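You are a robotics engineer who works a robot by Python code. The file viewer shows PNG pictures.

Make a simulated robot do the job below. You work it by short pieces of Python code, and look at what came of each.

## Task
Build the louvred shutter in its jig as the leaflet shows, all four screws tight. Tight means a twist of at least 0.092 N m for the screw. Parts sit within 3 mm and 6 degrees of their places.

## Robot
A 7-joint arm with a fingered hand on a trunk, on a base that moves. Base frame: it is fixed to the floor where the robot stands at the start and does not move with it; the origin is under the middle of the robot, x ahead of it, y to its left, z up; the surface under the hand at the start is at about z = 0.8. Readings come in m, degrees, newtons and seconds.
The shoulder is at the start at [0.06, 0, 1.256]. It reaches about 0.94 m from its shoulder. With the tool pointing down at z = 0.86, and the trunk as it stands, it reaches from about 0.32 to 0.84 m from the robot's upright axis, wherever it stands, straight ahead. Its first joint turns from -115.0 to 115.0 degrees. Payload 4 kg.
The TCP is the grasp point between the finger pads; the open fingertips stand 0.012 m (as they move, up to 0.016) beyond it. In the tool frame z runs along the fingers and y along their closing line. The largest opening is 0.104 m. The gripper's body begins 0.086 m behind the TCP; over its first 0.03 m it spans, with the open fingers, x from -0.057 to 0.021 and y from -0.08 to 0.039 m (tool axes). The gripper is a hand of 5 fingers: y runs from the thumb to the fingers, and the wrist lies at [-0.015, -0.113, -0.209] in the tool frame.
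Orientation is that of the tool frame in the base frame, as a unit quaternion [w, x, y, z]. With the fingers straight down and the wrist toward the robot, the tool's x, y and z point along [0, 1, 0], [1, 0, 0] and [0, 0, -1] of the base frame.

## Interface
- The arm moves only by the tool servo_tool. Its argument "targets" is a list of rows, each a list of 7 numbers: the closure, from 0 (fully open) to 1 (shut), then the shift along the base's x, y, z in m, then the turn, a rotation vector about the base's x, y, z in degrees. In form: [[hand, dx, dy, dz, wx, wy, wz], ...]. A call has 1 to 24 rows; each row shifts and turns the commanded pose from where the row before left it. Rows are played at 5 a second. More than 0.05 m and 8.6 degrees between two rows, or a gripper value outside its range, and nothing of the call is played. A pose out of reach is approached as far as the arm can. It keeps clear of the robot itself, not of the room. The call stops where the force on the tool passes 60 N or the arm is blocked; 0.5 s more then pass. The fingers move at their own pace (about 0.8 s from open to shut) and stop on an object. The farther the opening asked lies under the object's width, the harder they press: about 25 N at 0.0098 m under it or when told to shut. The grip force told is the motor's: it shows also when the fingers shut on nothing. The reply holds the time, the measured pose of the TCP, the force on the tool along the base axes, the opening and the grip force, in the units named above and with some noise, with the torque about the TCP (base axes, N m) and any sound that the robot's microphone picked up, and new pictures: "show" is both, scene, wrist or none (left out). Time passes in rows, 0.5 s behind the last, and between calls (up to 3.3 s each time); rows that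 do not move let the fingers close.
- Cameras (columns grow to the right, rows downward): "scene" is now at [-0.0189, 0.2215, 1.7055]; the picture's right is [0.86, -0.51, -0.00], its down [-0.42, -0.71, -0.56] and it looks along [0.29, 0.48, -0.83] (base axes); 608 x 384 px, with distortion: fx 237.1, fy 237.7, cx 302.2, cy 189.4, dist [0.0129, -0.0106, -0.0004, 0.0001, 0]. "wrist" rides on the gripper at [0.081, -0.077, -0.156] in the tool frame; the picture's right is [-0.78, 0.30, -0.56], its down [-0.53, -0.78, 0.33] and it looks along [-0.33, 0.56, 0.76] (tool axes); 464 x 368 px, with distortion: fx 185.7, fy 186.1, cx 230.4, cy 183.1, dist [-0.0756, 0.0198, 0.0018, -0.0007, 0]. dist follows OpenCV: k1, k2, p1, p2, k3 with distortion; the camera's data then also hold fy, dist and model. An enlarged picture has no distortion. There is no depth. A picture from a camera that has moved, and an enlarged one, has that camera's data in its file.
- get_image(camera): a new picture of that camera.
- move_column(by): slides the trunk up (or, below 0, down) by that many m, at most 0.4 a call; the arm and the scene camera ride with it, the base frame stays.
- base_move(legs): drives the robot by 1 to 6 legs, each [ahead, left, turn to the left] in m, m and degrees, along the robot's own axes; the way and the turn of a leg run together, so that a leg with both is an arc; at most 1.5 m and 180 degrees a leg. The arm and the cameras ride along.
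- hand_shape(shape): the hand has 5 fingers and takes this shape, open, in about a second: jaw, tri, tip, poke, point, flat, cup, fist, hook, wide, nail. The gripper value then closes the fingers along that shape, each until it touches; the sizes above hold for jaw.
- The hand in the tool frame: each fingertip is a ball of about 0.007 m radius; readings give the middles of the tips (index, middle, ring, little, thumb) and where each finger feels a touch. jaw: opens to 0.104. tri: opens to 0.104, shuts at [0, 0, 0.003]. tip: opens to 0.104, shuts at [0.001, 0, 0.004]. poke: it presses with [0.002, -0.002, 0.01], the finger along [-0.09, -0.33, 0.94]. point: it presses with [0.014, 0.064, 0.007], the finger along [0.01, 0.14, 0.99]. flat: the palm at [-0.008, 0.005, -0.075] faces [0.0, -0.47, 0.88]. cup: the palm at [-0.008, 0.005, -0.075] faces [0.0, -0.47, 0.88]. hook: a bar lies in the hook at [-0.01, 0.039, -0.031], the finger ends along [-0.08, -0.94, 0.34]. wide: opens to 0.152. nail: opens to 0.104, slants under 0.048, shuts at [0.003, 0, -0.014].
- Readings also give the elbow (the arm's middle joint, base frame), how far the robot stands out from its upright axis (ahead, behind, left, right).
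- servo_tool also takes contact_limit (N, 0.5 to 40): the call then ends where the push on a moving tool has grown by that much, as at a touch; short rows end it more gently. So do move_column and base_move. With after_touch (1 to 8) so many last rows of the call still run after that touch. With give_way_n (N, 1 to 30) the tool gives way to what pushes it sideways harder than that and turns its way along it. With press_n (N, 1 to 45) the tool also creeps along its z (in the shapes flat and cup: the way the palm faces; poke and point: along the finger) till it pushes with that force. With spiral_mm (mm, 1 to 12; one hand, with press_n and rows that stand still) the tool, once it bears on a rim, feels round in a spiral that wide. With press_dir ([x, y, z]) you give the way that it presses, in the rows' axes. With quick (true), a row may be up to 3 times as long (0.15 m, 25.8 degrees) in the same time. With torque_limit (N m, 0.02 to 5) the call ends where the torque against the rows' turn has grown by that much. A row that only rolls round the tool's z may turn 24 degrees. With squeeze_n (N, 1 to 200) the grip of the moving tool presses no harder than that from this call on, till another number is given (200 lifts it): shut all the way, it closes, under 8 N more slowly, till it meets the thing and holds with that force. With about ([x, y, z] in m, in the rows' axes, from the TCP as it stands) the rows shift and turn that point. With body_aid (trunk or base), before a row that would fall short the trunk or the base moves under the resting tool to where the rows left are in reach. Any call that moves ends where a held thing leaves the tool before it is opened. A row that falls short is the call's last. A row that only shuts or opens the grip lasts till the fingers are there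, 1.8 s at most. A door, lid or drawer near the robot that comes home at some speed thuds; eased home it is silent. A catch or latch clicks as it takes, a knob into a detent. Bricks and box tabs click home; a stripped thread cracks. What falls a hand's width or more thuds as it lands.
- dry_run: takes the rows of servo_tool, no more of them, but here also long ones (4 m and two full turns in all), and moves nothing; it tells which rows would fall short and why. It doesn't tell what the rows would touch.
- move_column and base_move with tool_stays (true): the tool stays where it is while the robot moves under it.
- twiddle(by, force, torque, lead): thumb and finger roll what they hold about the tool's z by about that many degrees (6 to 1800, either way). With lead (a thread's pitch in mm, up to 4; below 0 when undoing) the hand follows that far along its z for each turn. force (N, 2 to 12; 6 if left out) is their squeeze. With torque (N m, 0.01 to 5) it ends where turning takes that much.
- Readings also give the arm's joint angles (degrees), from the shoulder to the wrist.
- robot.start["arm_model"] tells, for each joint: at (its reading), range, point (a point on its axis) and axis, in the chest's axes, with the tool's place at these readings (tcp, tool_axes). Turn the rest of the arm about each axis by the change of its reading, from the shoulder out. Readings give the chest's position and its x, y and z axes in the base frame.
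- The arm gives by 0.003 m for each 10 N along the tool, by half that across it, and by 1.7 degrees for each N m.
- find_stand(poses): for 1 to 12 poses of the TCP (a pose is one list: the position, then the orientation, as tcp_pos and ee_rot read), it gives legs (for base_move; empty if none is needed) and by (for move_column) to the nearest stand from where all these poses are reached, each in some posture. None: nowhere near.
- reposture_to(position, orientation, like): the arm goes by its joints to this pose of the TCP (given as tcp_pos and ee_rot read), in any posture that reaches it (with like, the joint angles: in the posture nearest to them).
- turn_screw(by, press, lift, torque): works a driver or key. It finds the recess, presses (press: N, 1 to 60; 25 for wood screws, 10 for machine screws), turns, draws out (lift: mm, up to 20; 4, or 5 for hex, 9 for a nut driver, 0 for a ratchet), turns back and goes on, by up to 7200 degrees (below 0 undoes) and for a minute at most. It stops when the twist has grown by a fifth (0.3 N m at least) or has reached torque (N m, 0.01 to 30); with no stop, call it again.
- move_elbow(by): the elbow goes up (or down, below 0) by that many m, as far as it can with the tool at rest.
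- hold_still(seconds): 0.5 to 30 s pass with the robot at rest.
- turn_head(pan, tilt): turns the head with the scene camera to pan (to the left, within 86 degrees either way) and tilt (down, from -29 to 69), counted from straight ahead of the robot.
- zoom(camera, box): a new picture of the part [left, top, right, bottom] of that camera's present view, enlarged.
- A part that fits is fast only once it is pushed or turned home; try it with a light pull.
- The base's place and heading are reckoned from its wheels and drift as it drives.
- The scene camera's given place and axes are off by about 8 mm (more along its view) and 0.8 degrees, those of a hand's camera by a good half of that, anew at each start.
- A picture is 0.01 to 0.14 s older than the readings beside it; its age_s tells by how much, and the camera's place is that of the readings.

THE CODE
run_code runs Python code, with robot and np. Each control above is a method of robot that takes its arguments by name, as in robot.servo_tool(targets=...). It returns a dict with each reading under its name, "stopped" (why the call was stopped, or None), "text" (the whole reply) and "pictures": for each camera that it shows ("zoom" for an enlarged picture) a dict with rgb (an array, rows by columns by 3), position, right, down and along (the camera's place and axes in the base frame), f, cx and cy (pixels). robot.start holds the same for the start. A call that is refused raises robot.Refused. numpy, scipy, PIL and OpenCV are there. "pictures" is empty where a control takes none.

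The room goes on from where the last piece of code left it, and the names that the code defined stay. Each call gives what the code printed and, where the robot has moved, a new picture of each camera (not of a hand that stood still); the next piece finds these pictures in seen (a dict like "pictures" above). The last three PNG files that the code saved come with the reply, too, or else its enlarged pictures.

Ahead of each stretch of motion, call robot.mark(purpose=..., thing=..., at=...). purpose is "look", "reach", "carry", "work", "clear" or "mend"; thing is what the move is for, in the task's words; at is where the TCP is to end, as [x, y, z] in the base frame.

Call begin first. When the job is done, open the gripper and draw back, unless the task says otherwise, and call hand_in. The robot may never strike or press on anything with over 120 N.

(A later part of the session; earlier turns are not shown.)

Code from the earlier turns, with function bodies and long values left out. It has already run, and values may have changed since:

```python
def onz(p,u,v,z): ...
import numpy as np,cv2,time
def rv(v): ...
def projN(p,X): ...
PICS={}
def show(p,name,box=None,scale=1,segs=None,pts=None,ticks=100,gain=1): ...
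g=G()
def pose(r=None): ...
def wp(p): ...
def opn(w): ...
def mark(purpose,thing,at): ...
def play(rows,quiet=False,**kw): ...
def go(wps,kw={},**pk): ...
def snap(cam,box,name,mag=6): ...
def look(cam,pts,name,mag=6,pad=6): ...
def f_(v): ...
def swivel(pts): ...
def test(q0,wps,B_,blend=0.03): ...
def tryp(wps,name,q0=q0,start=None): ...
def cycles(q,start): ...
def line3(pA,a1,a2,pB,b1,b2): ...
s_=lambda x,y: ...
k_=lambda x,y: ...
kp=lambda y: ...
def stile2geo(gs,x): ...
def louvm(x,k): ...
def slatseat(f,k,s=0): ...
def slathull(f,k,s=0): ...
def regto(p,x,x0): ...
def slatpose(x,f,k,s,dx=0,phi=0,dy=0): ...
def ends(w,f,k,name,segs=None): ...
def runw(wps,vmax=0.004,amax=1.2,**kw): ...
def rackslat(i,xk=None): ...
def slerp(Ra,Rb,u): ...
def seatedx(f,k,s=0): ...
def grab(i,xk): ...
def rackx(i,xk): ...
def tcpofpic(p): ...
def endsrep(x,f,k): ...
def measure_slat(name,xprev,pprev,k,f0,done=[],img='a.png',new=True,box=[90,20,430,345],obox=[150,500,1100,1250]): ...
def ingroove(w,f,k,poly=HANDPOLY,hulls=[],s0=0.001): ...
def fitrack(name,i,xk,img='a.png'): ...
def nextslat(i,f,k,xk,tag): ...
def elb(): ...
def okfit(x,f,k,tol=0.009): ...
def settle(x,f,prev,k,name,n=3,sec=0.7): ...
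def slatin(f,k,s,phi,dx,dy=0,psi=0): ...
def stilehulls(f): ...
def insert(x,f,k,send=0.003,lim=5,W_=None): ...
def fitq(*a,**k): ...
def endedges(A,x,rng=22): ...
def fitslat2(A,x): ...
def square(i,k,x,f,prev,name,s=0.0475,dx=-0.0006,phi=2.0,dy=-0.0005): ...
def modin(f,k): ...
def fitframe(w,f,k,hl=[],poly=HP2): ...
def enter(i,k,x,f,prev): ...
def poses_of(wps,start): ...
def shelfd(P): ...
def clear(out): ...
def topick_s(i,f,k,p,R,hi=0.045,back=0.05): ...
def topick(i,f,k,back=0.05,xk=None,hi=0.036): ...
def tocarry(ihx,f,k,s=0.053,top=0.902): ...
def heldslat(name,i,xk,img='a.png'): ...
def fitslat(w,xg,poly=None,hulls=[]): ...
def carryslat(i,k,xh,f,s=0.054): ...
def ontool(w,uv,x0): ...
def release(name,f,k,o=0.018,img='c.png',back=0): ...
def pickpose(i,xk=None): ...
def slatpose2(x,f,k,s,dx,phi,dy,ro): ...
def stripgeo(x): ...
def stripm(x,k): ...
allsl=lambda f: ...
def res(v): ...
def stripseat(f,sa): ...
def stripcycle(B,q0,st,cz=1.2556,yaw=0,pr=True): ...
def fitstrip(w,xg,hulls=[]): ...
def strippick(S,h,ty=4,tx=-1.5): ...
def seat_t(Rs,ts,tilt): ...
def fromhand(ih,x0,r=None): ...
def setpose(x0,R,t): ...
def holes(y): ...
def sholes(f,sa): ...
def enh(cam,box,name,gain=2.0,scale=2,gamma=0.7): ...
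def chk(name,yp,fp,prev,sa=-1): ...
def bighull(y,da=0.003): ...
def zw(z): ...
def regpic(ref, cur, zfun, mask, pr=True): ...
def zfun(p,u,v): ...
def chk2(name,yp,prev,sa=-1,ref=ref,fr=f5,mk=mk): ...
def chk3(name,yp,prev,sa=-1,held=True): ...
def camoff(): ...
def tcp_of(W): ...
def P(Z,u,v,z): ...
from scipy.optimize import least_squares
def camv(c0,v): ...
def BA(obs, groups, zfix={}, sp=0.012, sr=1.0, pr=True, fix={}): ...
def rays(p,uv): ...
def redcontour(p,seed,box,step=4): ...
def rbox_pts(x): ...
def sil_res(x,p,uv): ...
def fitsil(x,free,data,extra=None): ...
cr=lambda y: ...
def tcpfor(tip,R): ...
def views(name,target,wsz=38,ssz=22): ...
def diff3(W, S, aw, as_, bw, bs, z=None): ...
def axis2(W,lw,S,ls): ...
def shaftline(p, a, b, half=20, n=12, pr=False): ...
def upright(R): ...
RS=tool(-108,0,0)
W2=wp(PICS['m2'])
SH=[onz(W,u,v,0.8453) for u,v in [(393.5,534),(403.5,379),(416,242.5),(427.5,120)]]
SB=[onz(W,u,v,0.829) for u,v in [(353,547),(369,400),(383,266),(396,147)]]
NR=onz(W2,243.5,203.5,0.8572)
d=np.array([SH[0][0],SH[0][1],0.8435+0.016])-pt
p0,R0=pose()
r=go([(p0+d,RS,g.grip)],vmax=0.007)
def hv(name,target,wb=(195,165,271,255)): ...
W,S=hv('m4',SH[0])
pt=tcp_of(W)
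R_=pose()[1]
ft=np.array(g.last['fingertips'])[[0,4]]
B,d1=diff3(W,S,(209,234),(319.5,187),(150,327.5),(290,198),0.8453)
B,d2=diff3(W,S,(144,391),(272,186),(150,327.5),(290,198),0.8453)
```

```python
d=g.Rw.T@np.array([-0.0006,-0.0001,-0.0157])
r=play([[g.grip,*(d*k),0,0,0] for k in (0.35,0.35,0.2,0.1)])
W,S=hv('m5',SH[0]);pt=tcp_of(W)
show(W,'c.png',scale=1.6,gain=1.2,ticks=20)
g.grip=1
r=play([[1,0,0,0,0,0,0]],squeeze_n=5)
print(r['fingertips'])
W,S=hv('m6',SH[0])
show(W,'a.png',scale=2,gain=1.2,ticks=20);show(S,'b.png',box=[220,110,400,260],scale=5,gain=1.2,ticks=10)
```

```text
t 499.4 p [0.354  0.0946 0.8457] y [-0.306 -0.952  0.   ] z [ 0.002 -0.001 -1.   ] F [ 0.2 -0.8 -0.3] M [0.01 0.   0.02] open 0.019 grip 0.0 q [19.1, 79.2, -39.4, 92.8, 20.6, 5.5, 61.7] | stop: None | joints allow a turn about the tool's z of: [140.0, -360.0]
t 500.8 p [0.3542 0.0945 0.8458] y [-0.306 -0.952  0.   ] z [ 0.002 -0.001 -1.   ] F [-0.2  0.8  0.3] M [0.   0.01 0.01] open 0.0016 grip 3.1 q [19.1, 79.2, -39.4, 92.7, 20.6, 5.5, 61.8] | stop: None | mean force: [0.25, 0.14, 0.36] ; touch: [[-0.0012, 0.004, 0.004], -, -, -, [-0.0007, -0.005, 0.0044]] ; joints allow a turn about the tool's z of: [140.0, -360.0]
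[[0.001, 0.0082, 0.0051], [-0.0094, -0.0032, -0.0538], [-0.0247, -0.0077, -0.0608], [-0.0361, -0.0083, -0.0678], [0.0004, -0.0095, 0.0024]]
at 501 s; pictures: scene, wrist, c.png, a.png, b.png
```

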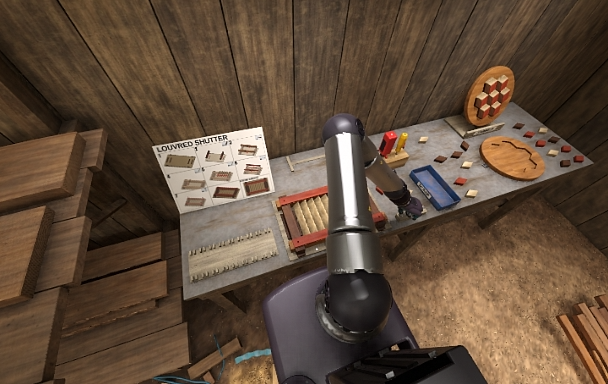

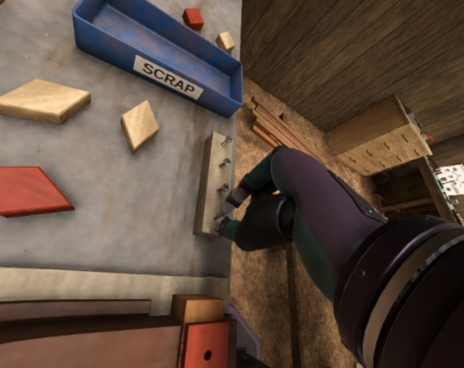

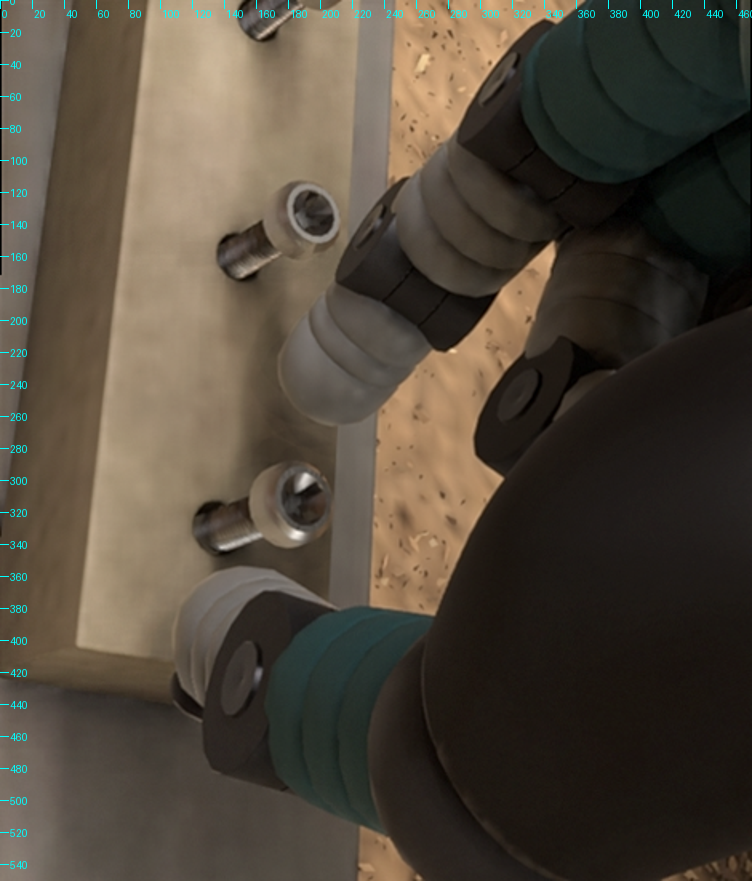

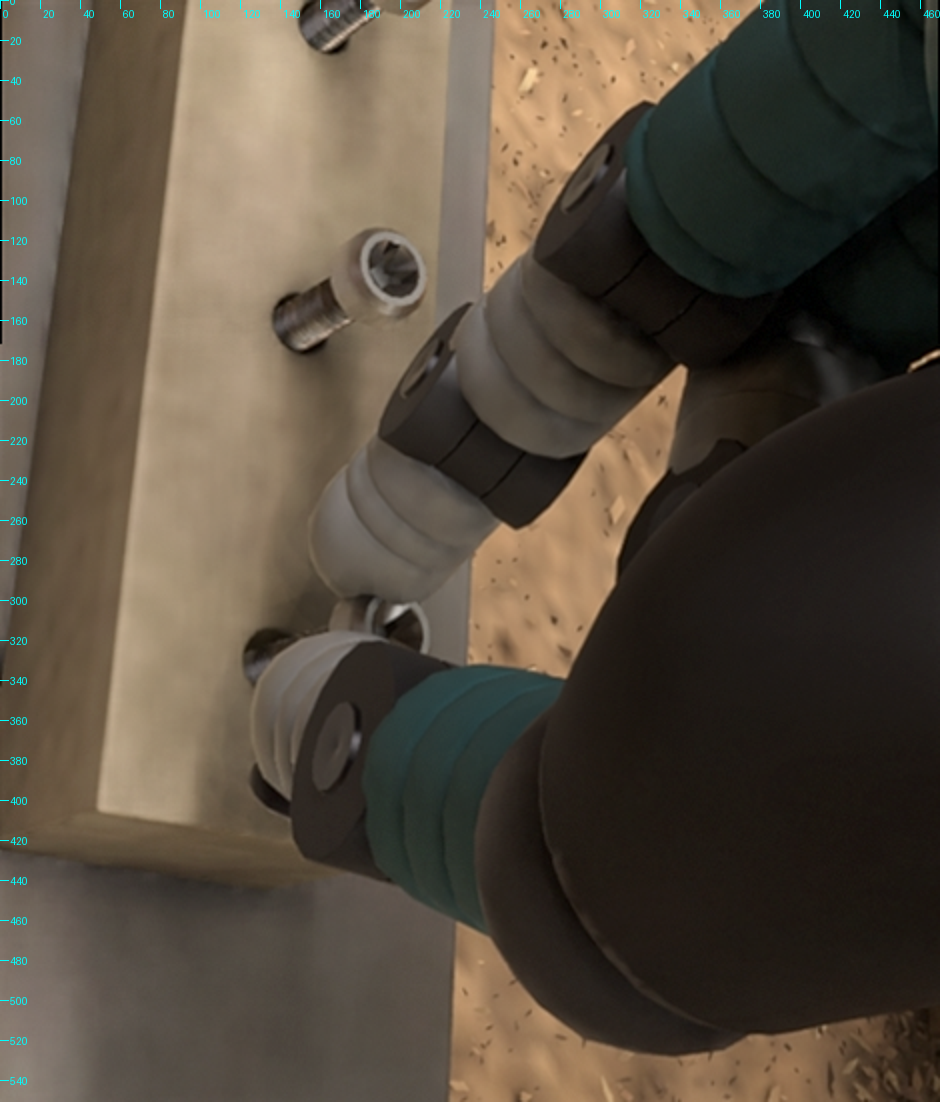

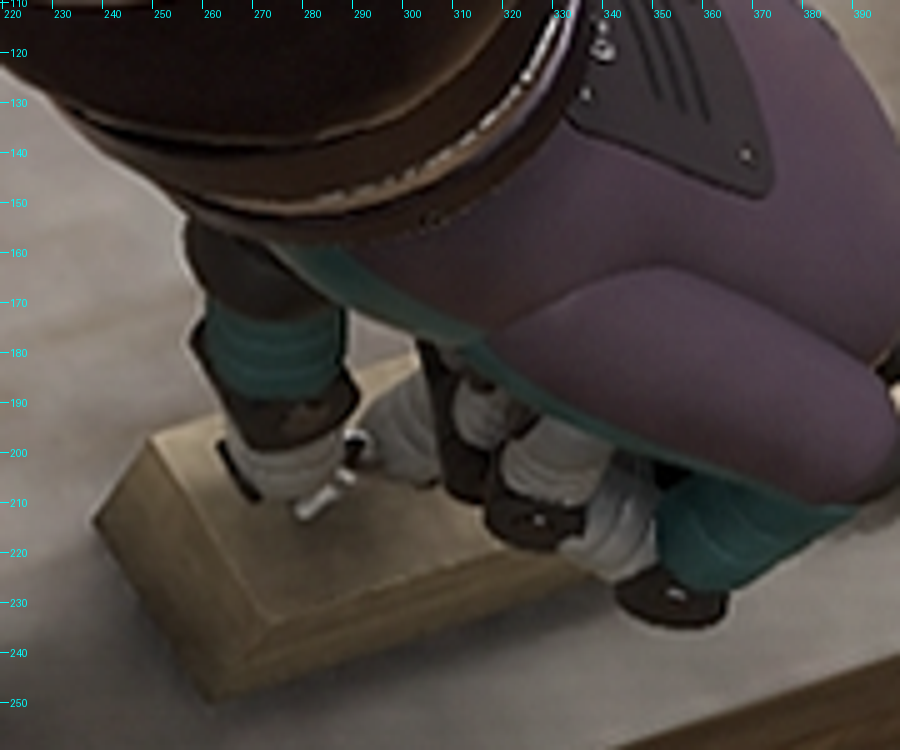

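```python
hd=onz(W,197.5,317,0.8453);hb=onz(W,136,329,0.829);print(hd,hb,pose()[1].T@(hd-tcp_of(W)))
W5=wp(PICS['m5w']);print(onz(W5,189.5,312,0.8453),onz(W5,136,329,0.829))
dxy=np.array([hb[0]-hd[0],hb[1]-hd[1],0]).clip(-0.0015,0.0015);print(dxy)
mark('carry','screw',[0.371,0.208,0.875])
ds=[dxy*0.7,dxy*0.3+[0,0,0.003]]+[np.array([0,0,z]) for z in (0.006,0.008,0.008,0.008,0.004)]
r=play([[1,*(g.Rw.T@x),0,0,0] for x in ds])
print(r['fingertips'])
W,S=hv('m7',SH[0]+[0,0,0.015])
show(W,'a.png',scale=2,gain=1.2,ticks=20);show(S,'b.png',box=[220,110,400,260],scale=5,gain=1.2,ticks=10)
```

```text
[0.3531 0.0989 0.8453] [0.3561 0.0986 0.829 ] [-0.0022 -0.0009  0.0007]
[0.3547 0.0985 0.8453] [0.3561 0.0987 0.829 ]
[ 0.0015 -0.0004  0.    ]
t 502.7 p [0.3551 0.0962 0.8819] y [-0.308 -0.951  0.   ] z [ 0.002 -0.001 -1.   ] F [ 0.3 -0.9  0.2] M [-0.02  0.02  0.02] open 0.0044 grip 2.9 q [18.1, 73.8, -40.7, 95.9, 19.5, 7.3, 60.1] | stop: None | touch: [[-0.0016, 0.0032, 0.0042], -, -, -, [-0.0017, -0.005, 0.0043]] ; joints allow a turn about the tool's z of: [140.0, -360.0]
[[0.0004, 0.0079, 0.004], [-0.0092, -0.0028, -0.0543], [-0.0248, -0.006, -0.0618], [-0.0366, -0.0079, -0.0672], [0.0004, -0.0095, 0.0024]]
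at 503 s; pictures: scene, wrist, a.png, b.png
```

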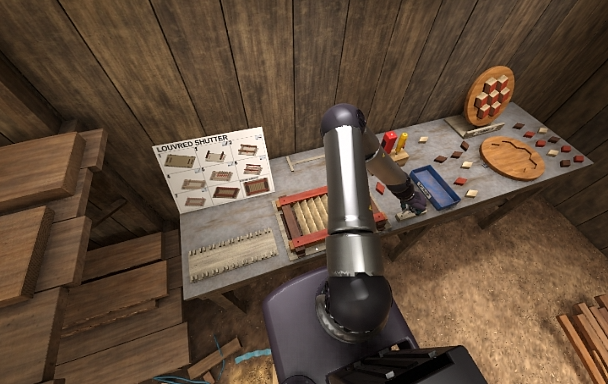

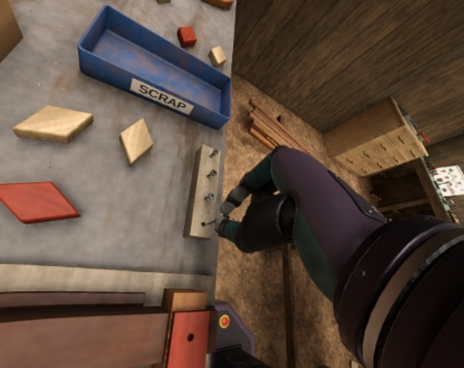

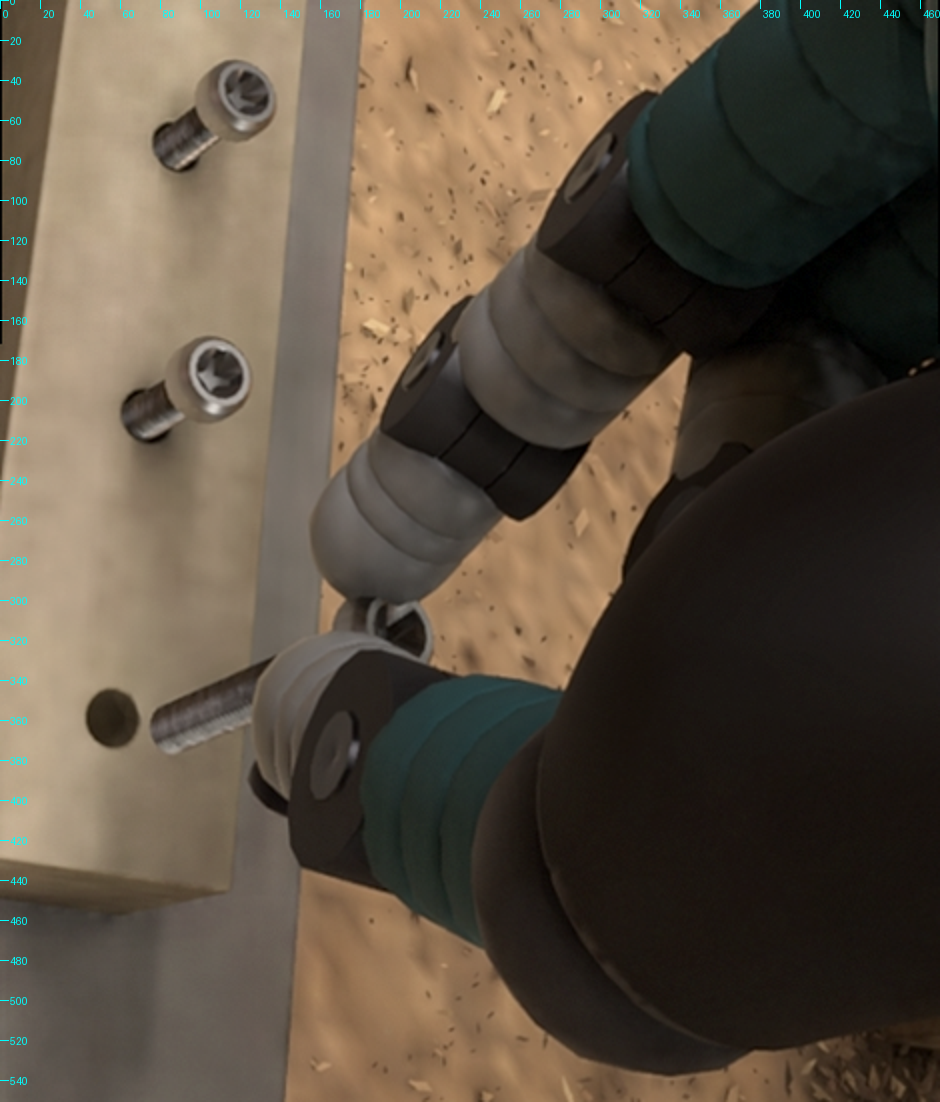

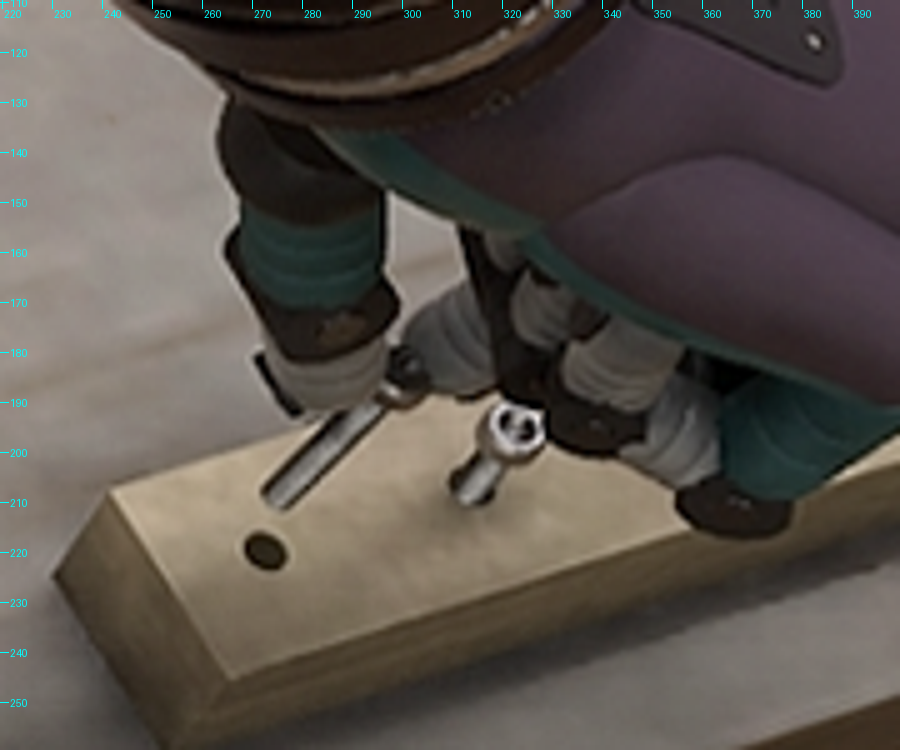

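```python
show(W,'a.png',box=[30,280,230,400],scale=6,gain=1.3,ticks=10);show(S,'b.png',box=[260,165,330,235],scale=12,gain=1.2,ticks=10)
B,dt=diff3(W,S,(86.5,364),(275,208.7),(56,358.5),(272.8,219.7),0.829)
B,dh=diff3(W,S,(198,317),(301,182.5),(56,358.5),(272.8,219.7),0.829)
R_=pose()[1];pt=tcp_of(W)
print('axis',(dt-dh),np.linalg.norm(dt-dh),'tool',R_.T@(dt-dh),'tip in tool',R_.T@(B+dt-pt),'head',R_.T@(B+dh-pt))
```

```text
target [0.3561 0.0982 0.829 ] d mm [ 1.   4.  16.5] res [-0.1  0.1  0.4 -0.1]
target [0.3561 0.0982 0.829 ] d mm [-1.1  1.4 53.7] res [ 0.2 -0.3 -1.   0.3]
axis [ 0.0021  0.0026 -0.0372] 0.03737279712632857 tool [ 0.0012 -0.0031  0.0372] tip in tool [-0.0008 -0.0041  0.037 ] head [-0.002  -0.001  -0.0003]
at 503 s; pictures: a.png, b.png
```

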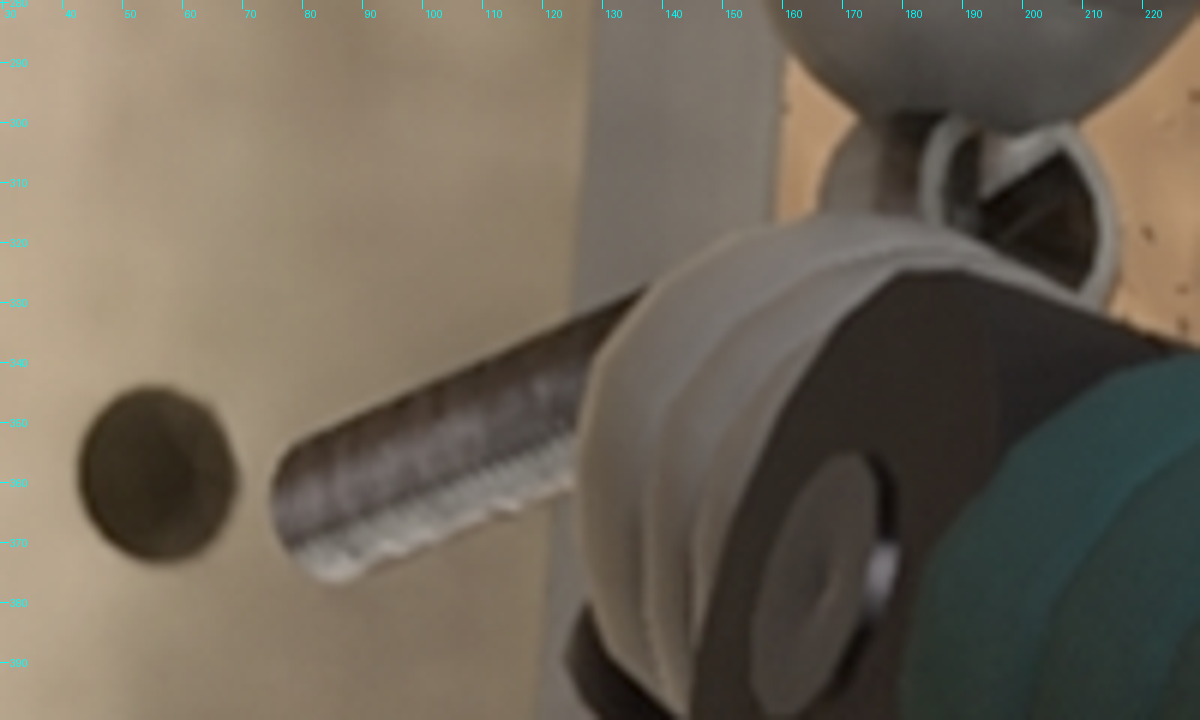

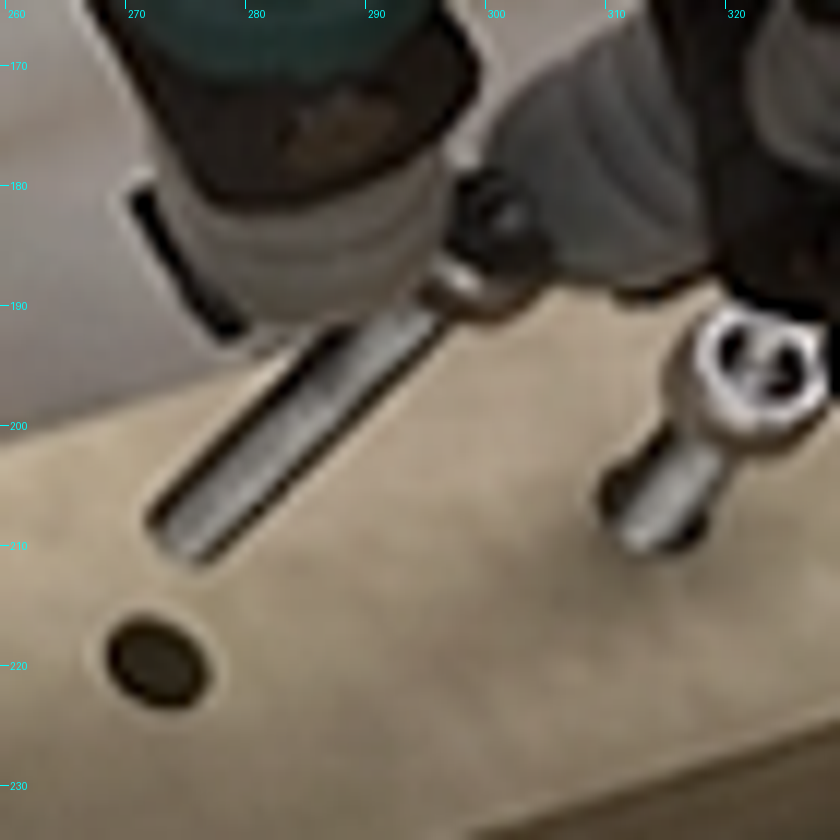

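```python
sT=R_.T@(B+dt-pt);sA=R_.T@(dt-dh);sA/=np.linalg.norm(sA)
def screwpose(R,sA,sT,tip):
    c=np.cross(R@sA,[0,0,-1.]);R2=rv(np.degrees(c))@R
    return np.array(tip)-R2@sT,R2
p0,R0=pose()
pT,RT=screwpose(R0,sA,sT,NR+[0,0,0.0045])
off=p0-pt;print(off);pT=pT+off*0.7
wps=[(p0+[0.002,0.012,0.022],slerp(R0,RT,0.2)),(pT+[-0.003,-0.03,0.01],RT),(pT,RT)]
r=go(wps,vmax=0.018,blend=0.012,ease=3)
def sv(name,target,zs=9):
    snap('wrist',[190,200,240,245],name+'w',6);look('scene',np.array([target]),name+'s',6,pad=22)
    W,S=wp(PICS[name+'w']),wp(PICS[name+'s'])
    c=projN(W,np.array([target]))[0]
    show(W,'a.png',box=[int(c[0])-50,int(c[1])-70,int(c[0])+150,int(c[1])+50],scale=6,gain=1.3,ticks=10)
    show(S,'b.png',box=[255,145,345,235],scale=10,gain=1.2,ticks=10)
    return W,S
W,S=sv('n1',NR)
```

```text
[-0.0014 -0.0019 -0.0006]
t 505.2 p [0.3721 0.2053 0.9002] y [-0.305 -0.948  0.086] z [-0.06  -0.071 -0.996] F [-0.1  0.6  0.4] M [-0.01  0.02 -0.03] open 0.0029 grip 3.4 q [-7.0, 76.2, -48.0, 108.2, 25.3, 11.4, 70.8] | stop: None | touch: [[-0.0011, 0.004, 0.0047], -, -, -, [-0.0021, -0.0045, 0.0038]] ; joints allow a turn about the tool's z of: [150.0, -360.0]
at 505 s; pictures: scene, wrist, a.png, b.png
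```

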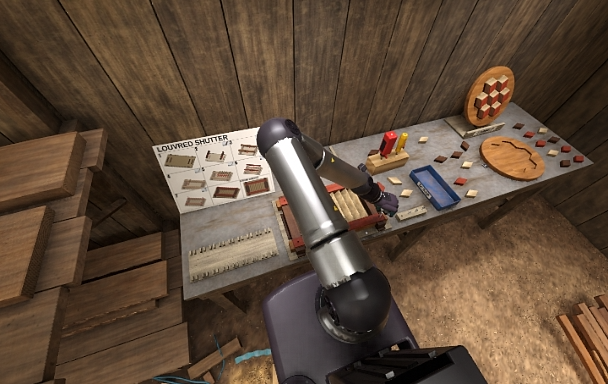

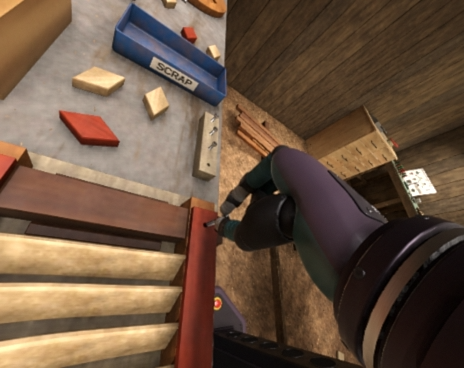

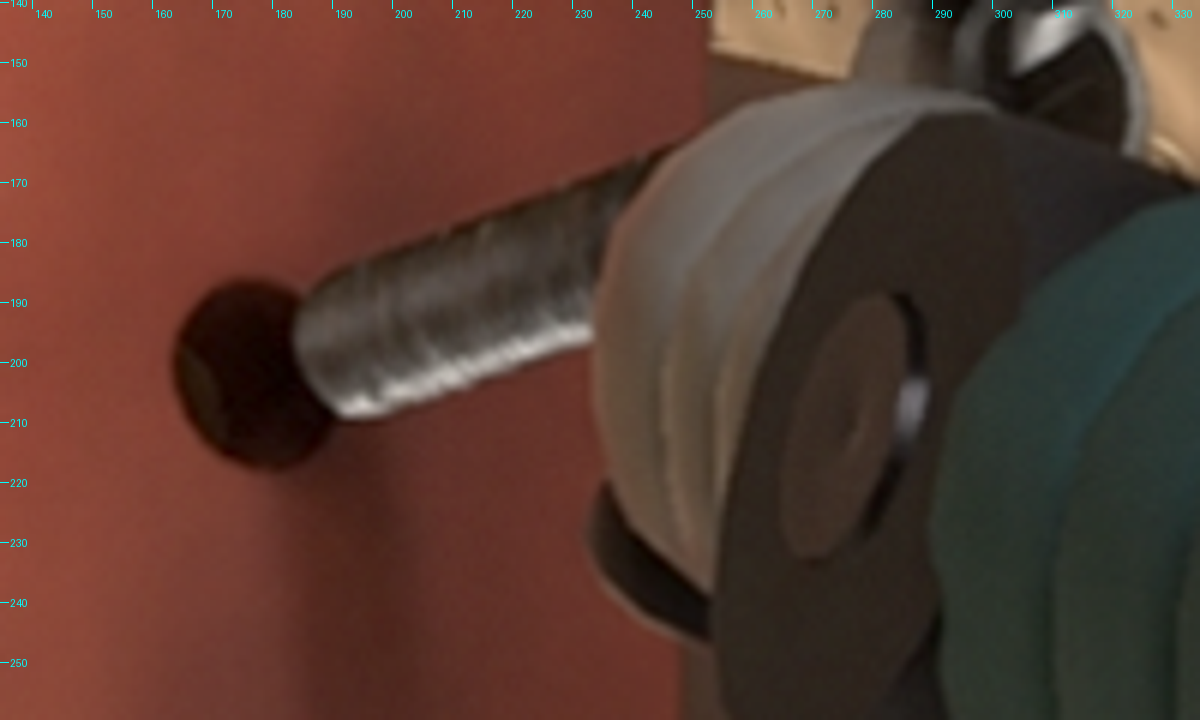

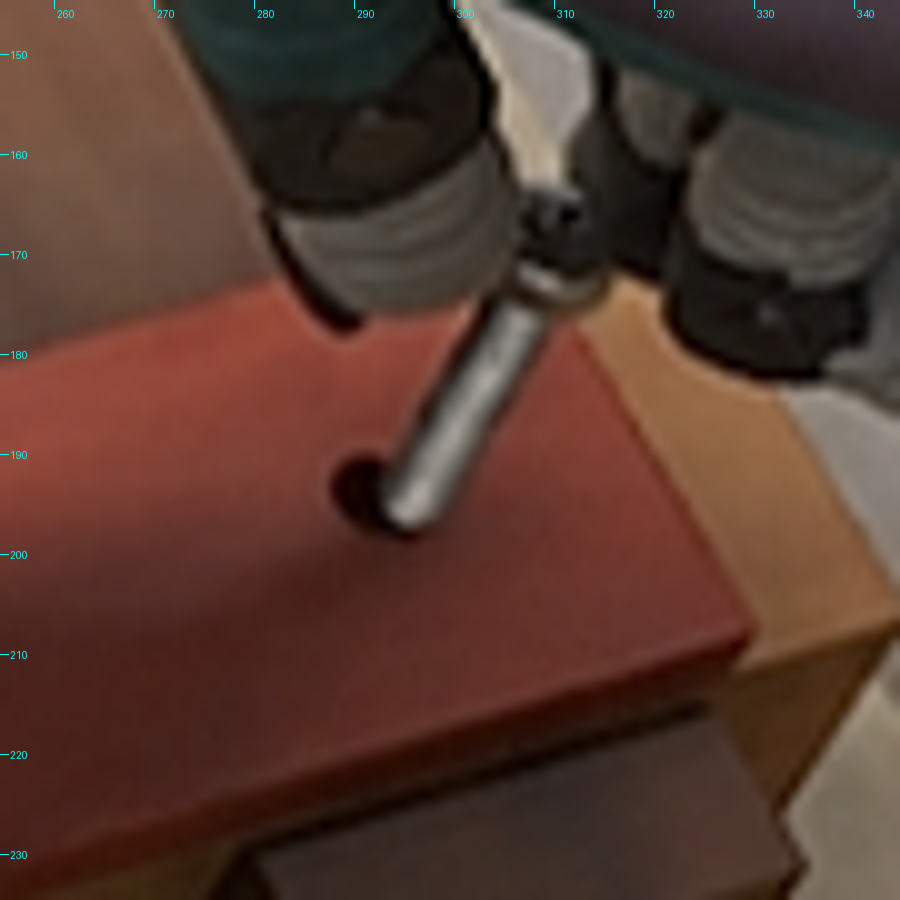

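```python
B,dt=diff3(W,S,(195.5,196),(296,194.8),(177.5,202),(292.2,193.9),0.8572)
B,dh=diff3(W,S,(309.5,155),(310.5,166),(177.5,202),(292.2,193.9),0.8572)
print(dt-dh)
```

```text
target [0.3727 0.2071 0.8572] d mm [-2.5 -1.   2.7] res [-0.1  0.2  0.5 -0.2]
target [0.3727 0.2071 0.8572] d mm [-2.1  0.6 41.6] res [ 0.  -0.  -0.1  0.1]
[-0.0004 -0.0016 -0.039 ]
at 505 s; pictures: none, as the robot has not moved
```

```python
d=g.Rw.T@np.array([0.0025,0.001,-0.0008])
r=play([[1,*(d*k),0,0,0] for k in (0.6,0.4)])
W,S=sv('n2',B)
```

```text
t 505.8 p [0.373  0.2065 0.9001] y [-0.303 -0.949  0.084] z [-0.059 -0.069 -0.996] F [-0.5 -0.6 -0.4] M [ 0.    0.   -0.02] open 0.0028 grip 2.9 q [-7.3, 76.3, -48.0, 107.9, 25.4, 11.8, 71.0] | stop: None | joints allow a turn about the tool's z of: [150.0, -360.0]
at 506 s; pictures: scene, wrist, a.png, b.png
```

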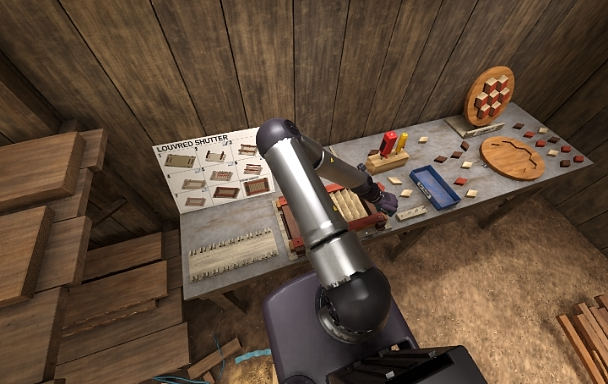

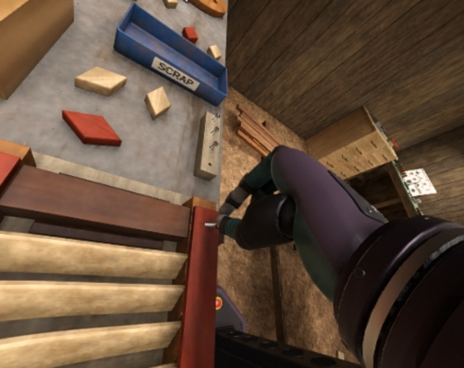

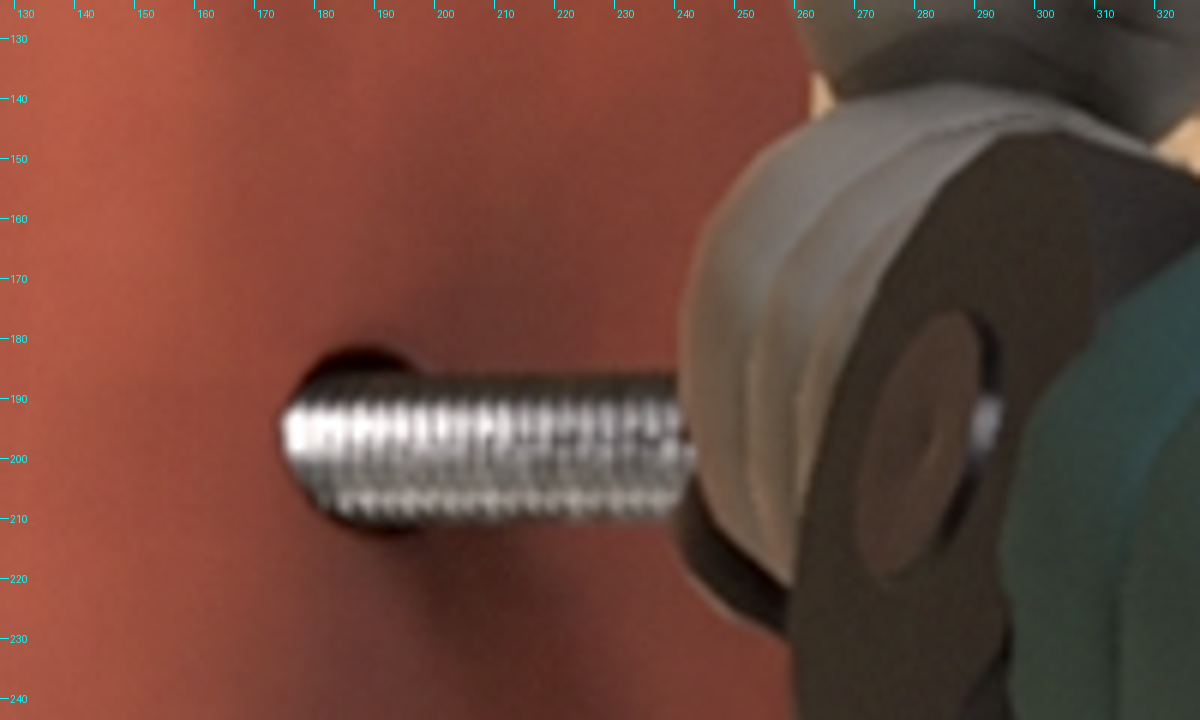

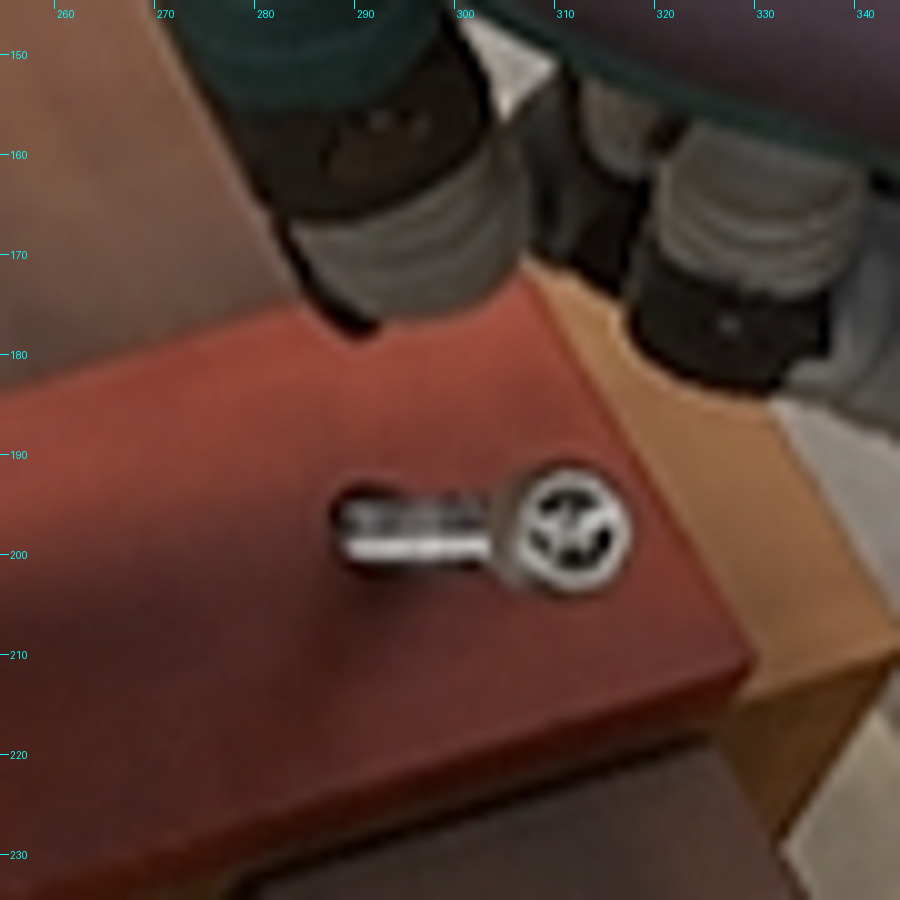

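```python
W,S=sv('n3',B)
show(W,'a.png',scale=2.2,gain=1.5,ticks=20)
hole=onz(W,188.5,197,0.8572);print(hole)
# head top: on the scene ray, in the wrist plane of the shaft
n1=np.cross(*rays(W,np.array([(187,198),(240,198.2)],float)));n1/=np.linalg.norm(n1)
def f(d):
    e=projN(S,(hole+d)[None])[0]-projN(S,hole[None])[0]-(np.array([312,197.5])-[292,197])
    return np.r_[e,1000*n1@(hole+d-W['position'])]
s_=least_squares(f,np.zeros(3),x_scale=1e-3);print(s_.x,np.linalg.norm(s_.x),np.degrees(np.arctan2(np.linalg.norm(s_.x[:2]),s_.x[2])),np.degrees(np.arctan2(s_.x[1],s_.x[0])))
print(projN(W,(hole+s_.x)[None]), pose()[1].T@(hole+s_.x-tcp_of(W)), g.last['fingertips'])
```

```text
[0.3704 0.2072 0.8572]
[-0.0164  0.0043  0.0303] 0.03468319882250132 29.210173827103468 165.43731876091886
[[343.897  198.5921]] [-0.0195  0.0018  0.0133] [[0.0023, 0.0052, 0.0034], [-0.009, -0.0034, -0.0528], [-0.0258, -0.0056, -0.0613], [-0.0366, -0.0079, -0.0672], [-0.0003, -0.0075, 0.0031]]
at 506 s; pictures: b.png, a.png
```

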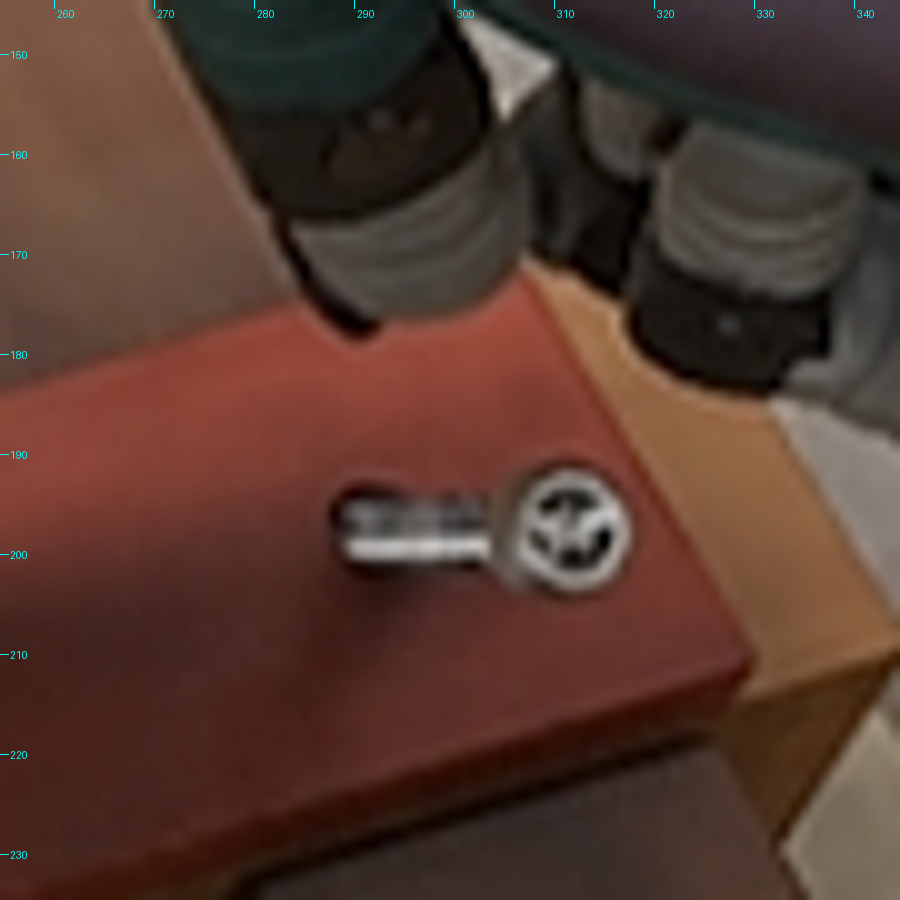

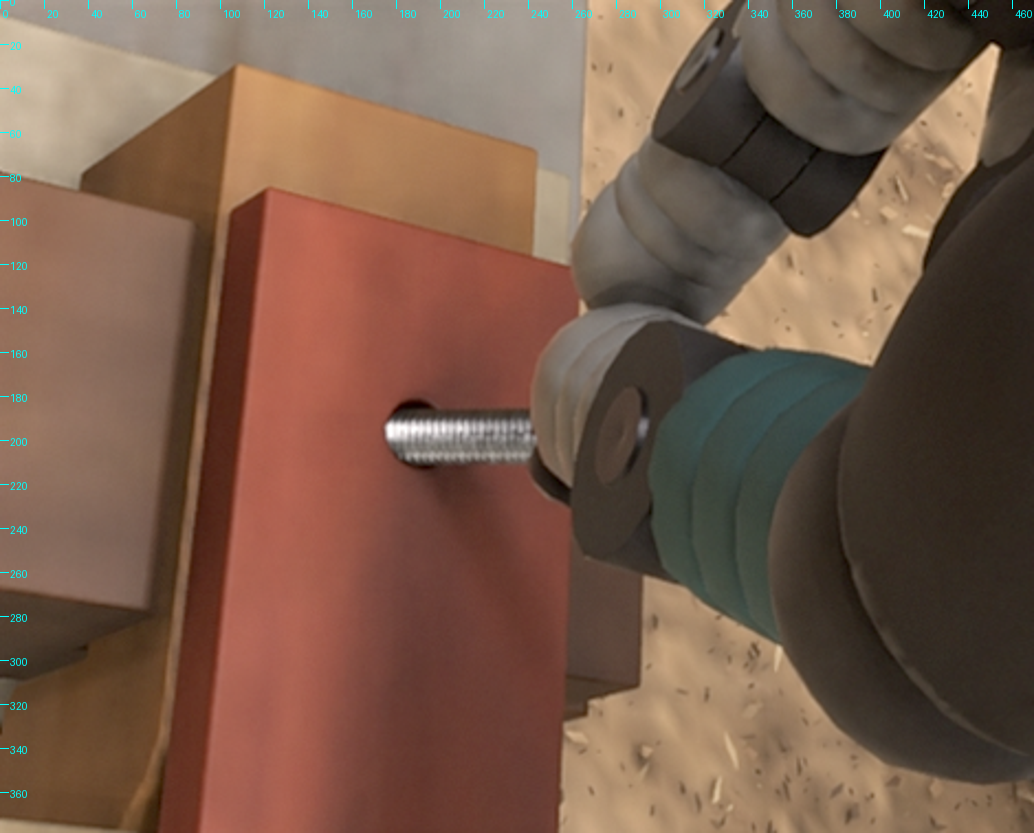

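```python
sv_=s_.x;u=np.array([sv_[0],sv_[1],0]);u/=np.linalg.norm(u)
p0,R0=pose();mid=tcp_of(W)+R0@np.array([0.001,-0.001,0.0033])
st=hole+u*0.031+[0,0,0.0275];en=hole+u*0.0095+[0,0,0.0275]
print(mid,st,en)
d=st-mid;dxy=np.array([d[0],d[1],0])
ds=[np.array([0,0,0.005]),dxy*0.3+[0,0,0.001],dxy*0.4,dxy*0.3+[0,0,-0.002],np.array([0,0,(d[2]-0.004)*0.6]),np.array([0,0,(d[2]-0.004)*0.4])]
mark('mend','screw',en)
r=play([[1,*(g.Rw.T@x),0,0,0] for x in ds])
W,S=sv('n4',hole)
show(W,'a.png',scale=2.2,gain=1.5,ticks=20)
```

```text
[0.375  0.2086 0.8965] [0.3404 0.215  0.8847] [0.3612 0.2096 0.8847]
t 506.5 p [0.3731 0.2066 0.8997] y [-0.303 -0.949  0.084] z [-0.059 -0.069 -0.996] F [ 0.1 -1.  -0.3] M [ 0.02 -0.01  0.03] open 0.0001 grip 3.2 q [-7.3, 76.4, -48.0, 107.9, 25.4, 11.7, 71.0] | stop: stopped in row 2: the held thing left the tool; the commanded pose is now the measured one | joints allow a turn about the tool's z of: [150.0, -360.0] ; stopped in row 2: the held thing left the tool; the commanded pose is now the measured one
at 506 s; pictures: scene, wrist, b.png, a.png
```

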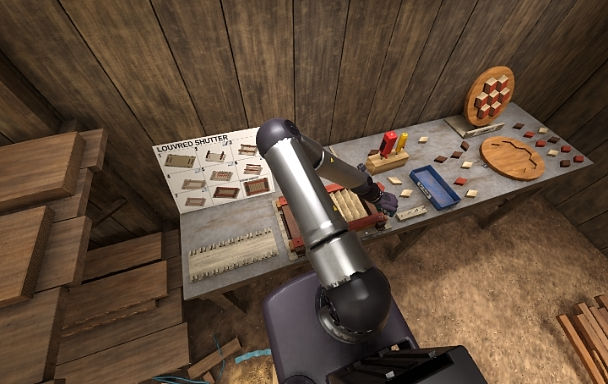

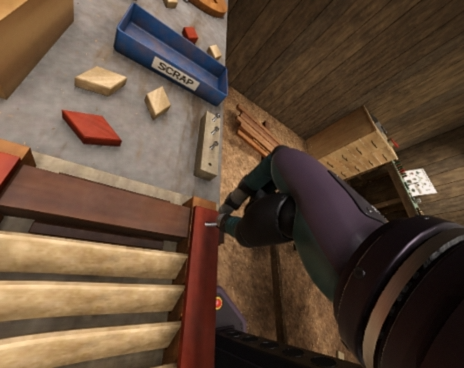

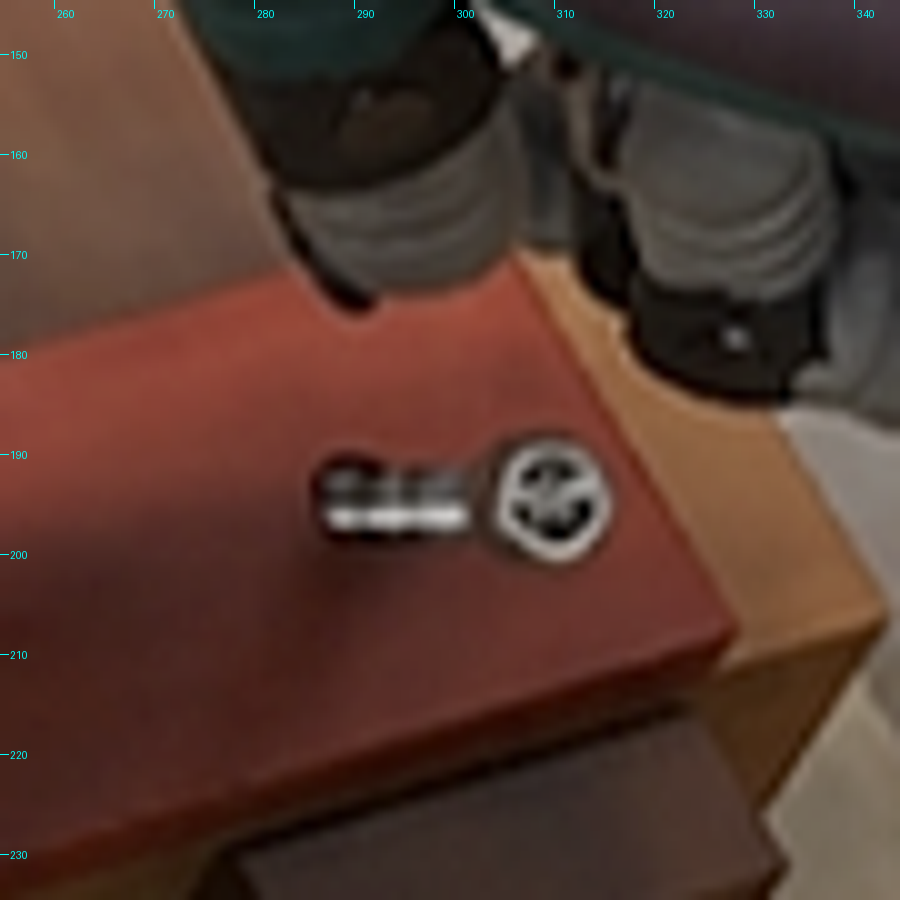

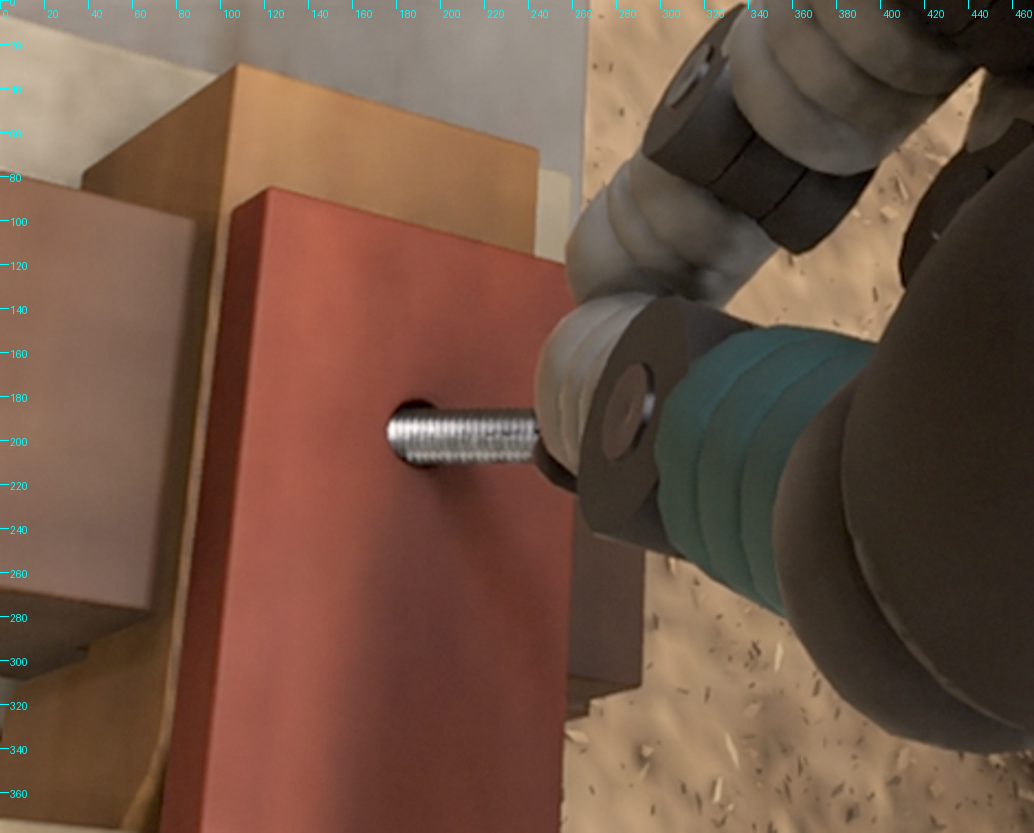

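```python
g.grip=opn(0.003)
r=play([[g.grip,*(g.Rw.T@x),0,0,0] for x in ds])
print(r['fingertips'])
W,S=sv('n5',hole)
show(W,'a.png',scale=2.2,gain=1.5,ticks=20)
```

```text
t 508.3 p [0.3387 0.2138 0.8879] y [-0.305 -0.949  0.084] z [-0.059 -0.069 -0.996] F [ 0.1 -0.2  0.4] M [ 0.   -0.01 -0.01] open 0.0042 grip 0.1 q [-5.5, 76.4, -45.0, 112.9, 26.1, 4.9, 70.0] | stop: None | joints allow a turn about the tool's z of: [160.0, -360.0]
[[0.0012, 0.0081, 0.0042], [-0.0093, -0.0039, -0.0474], [-0.0247, -0.0063, -0.056], [-0.037, -0.0084, -0.0618], [-0.0003, -0.0089, 0.0032]]
at 508 s; pictures: scene, wrist, b.png, a.png
```

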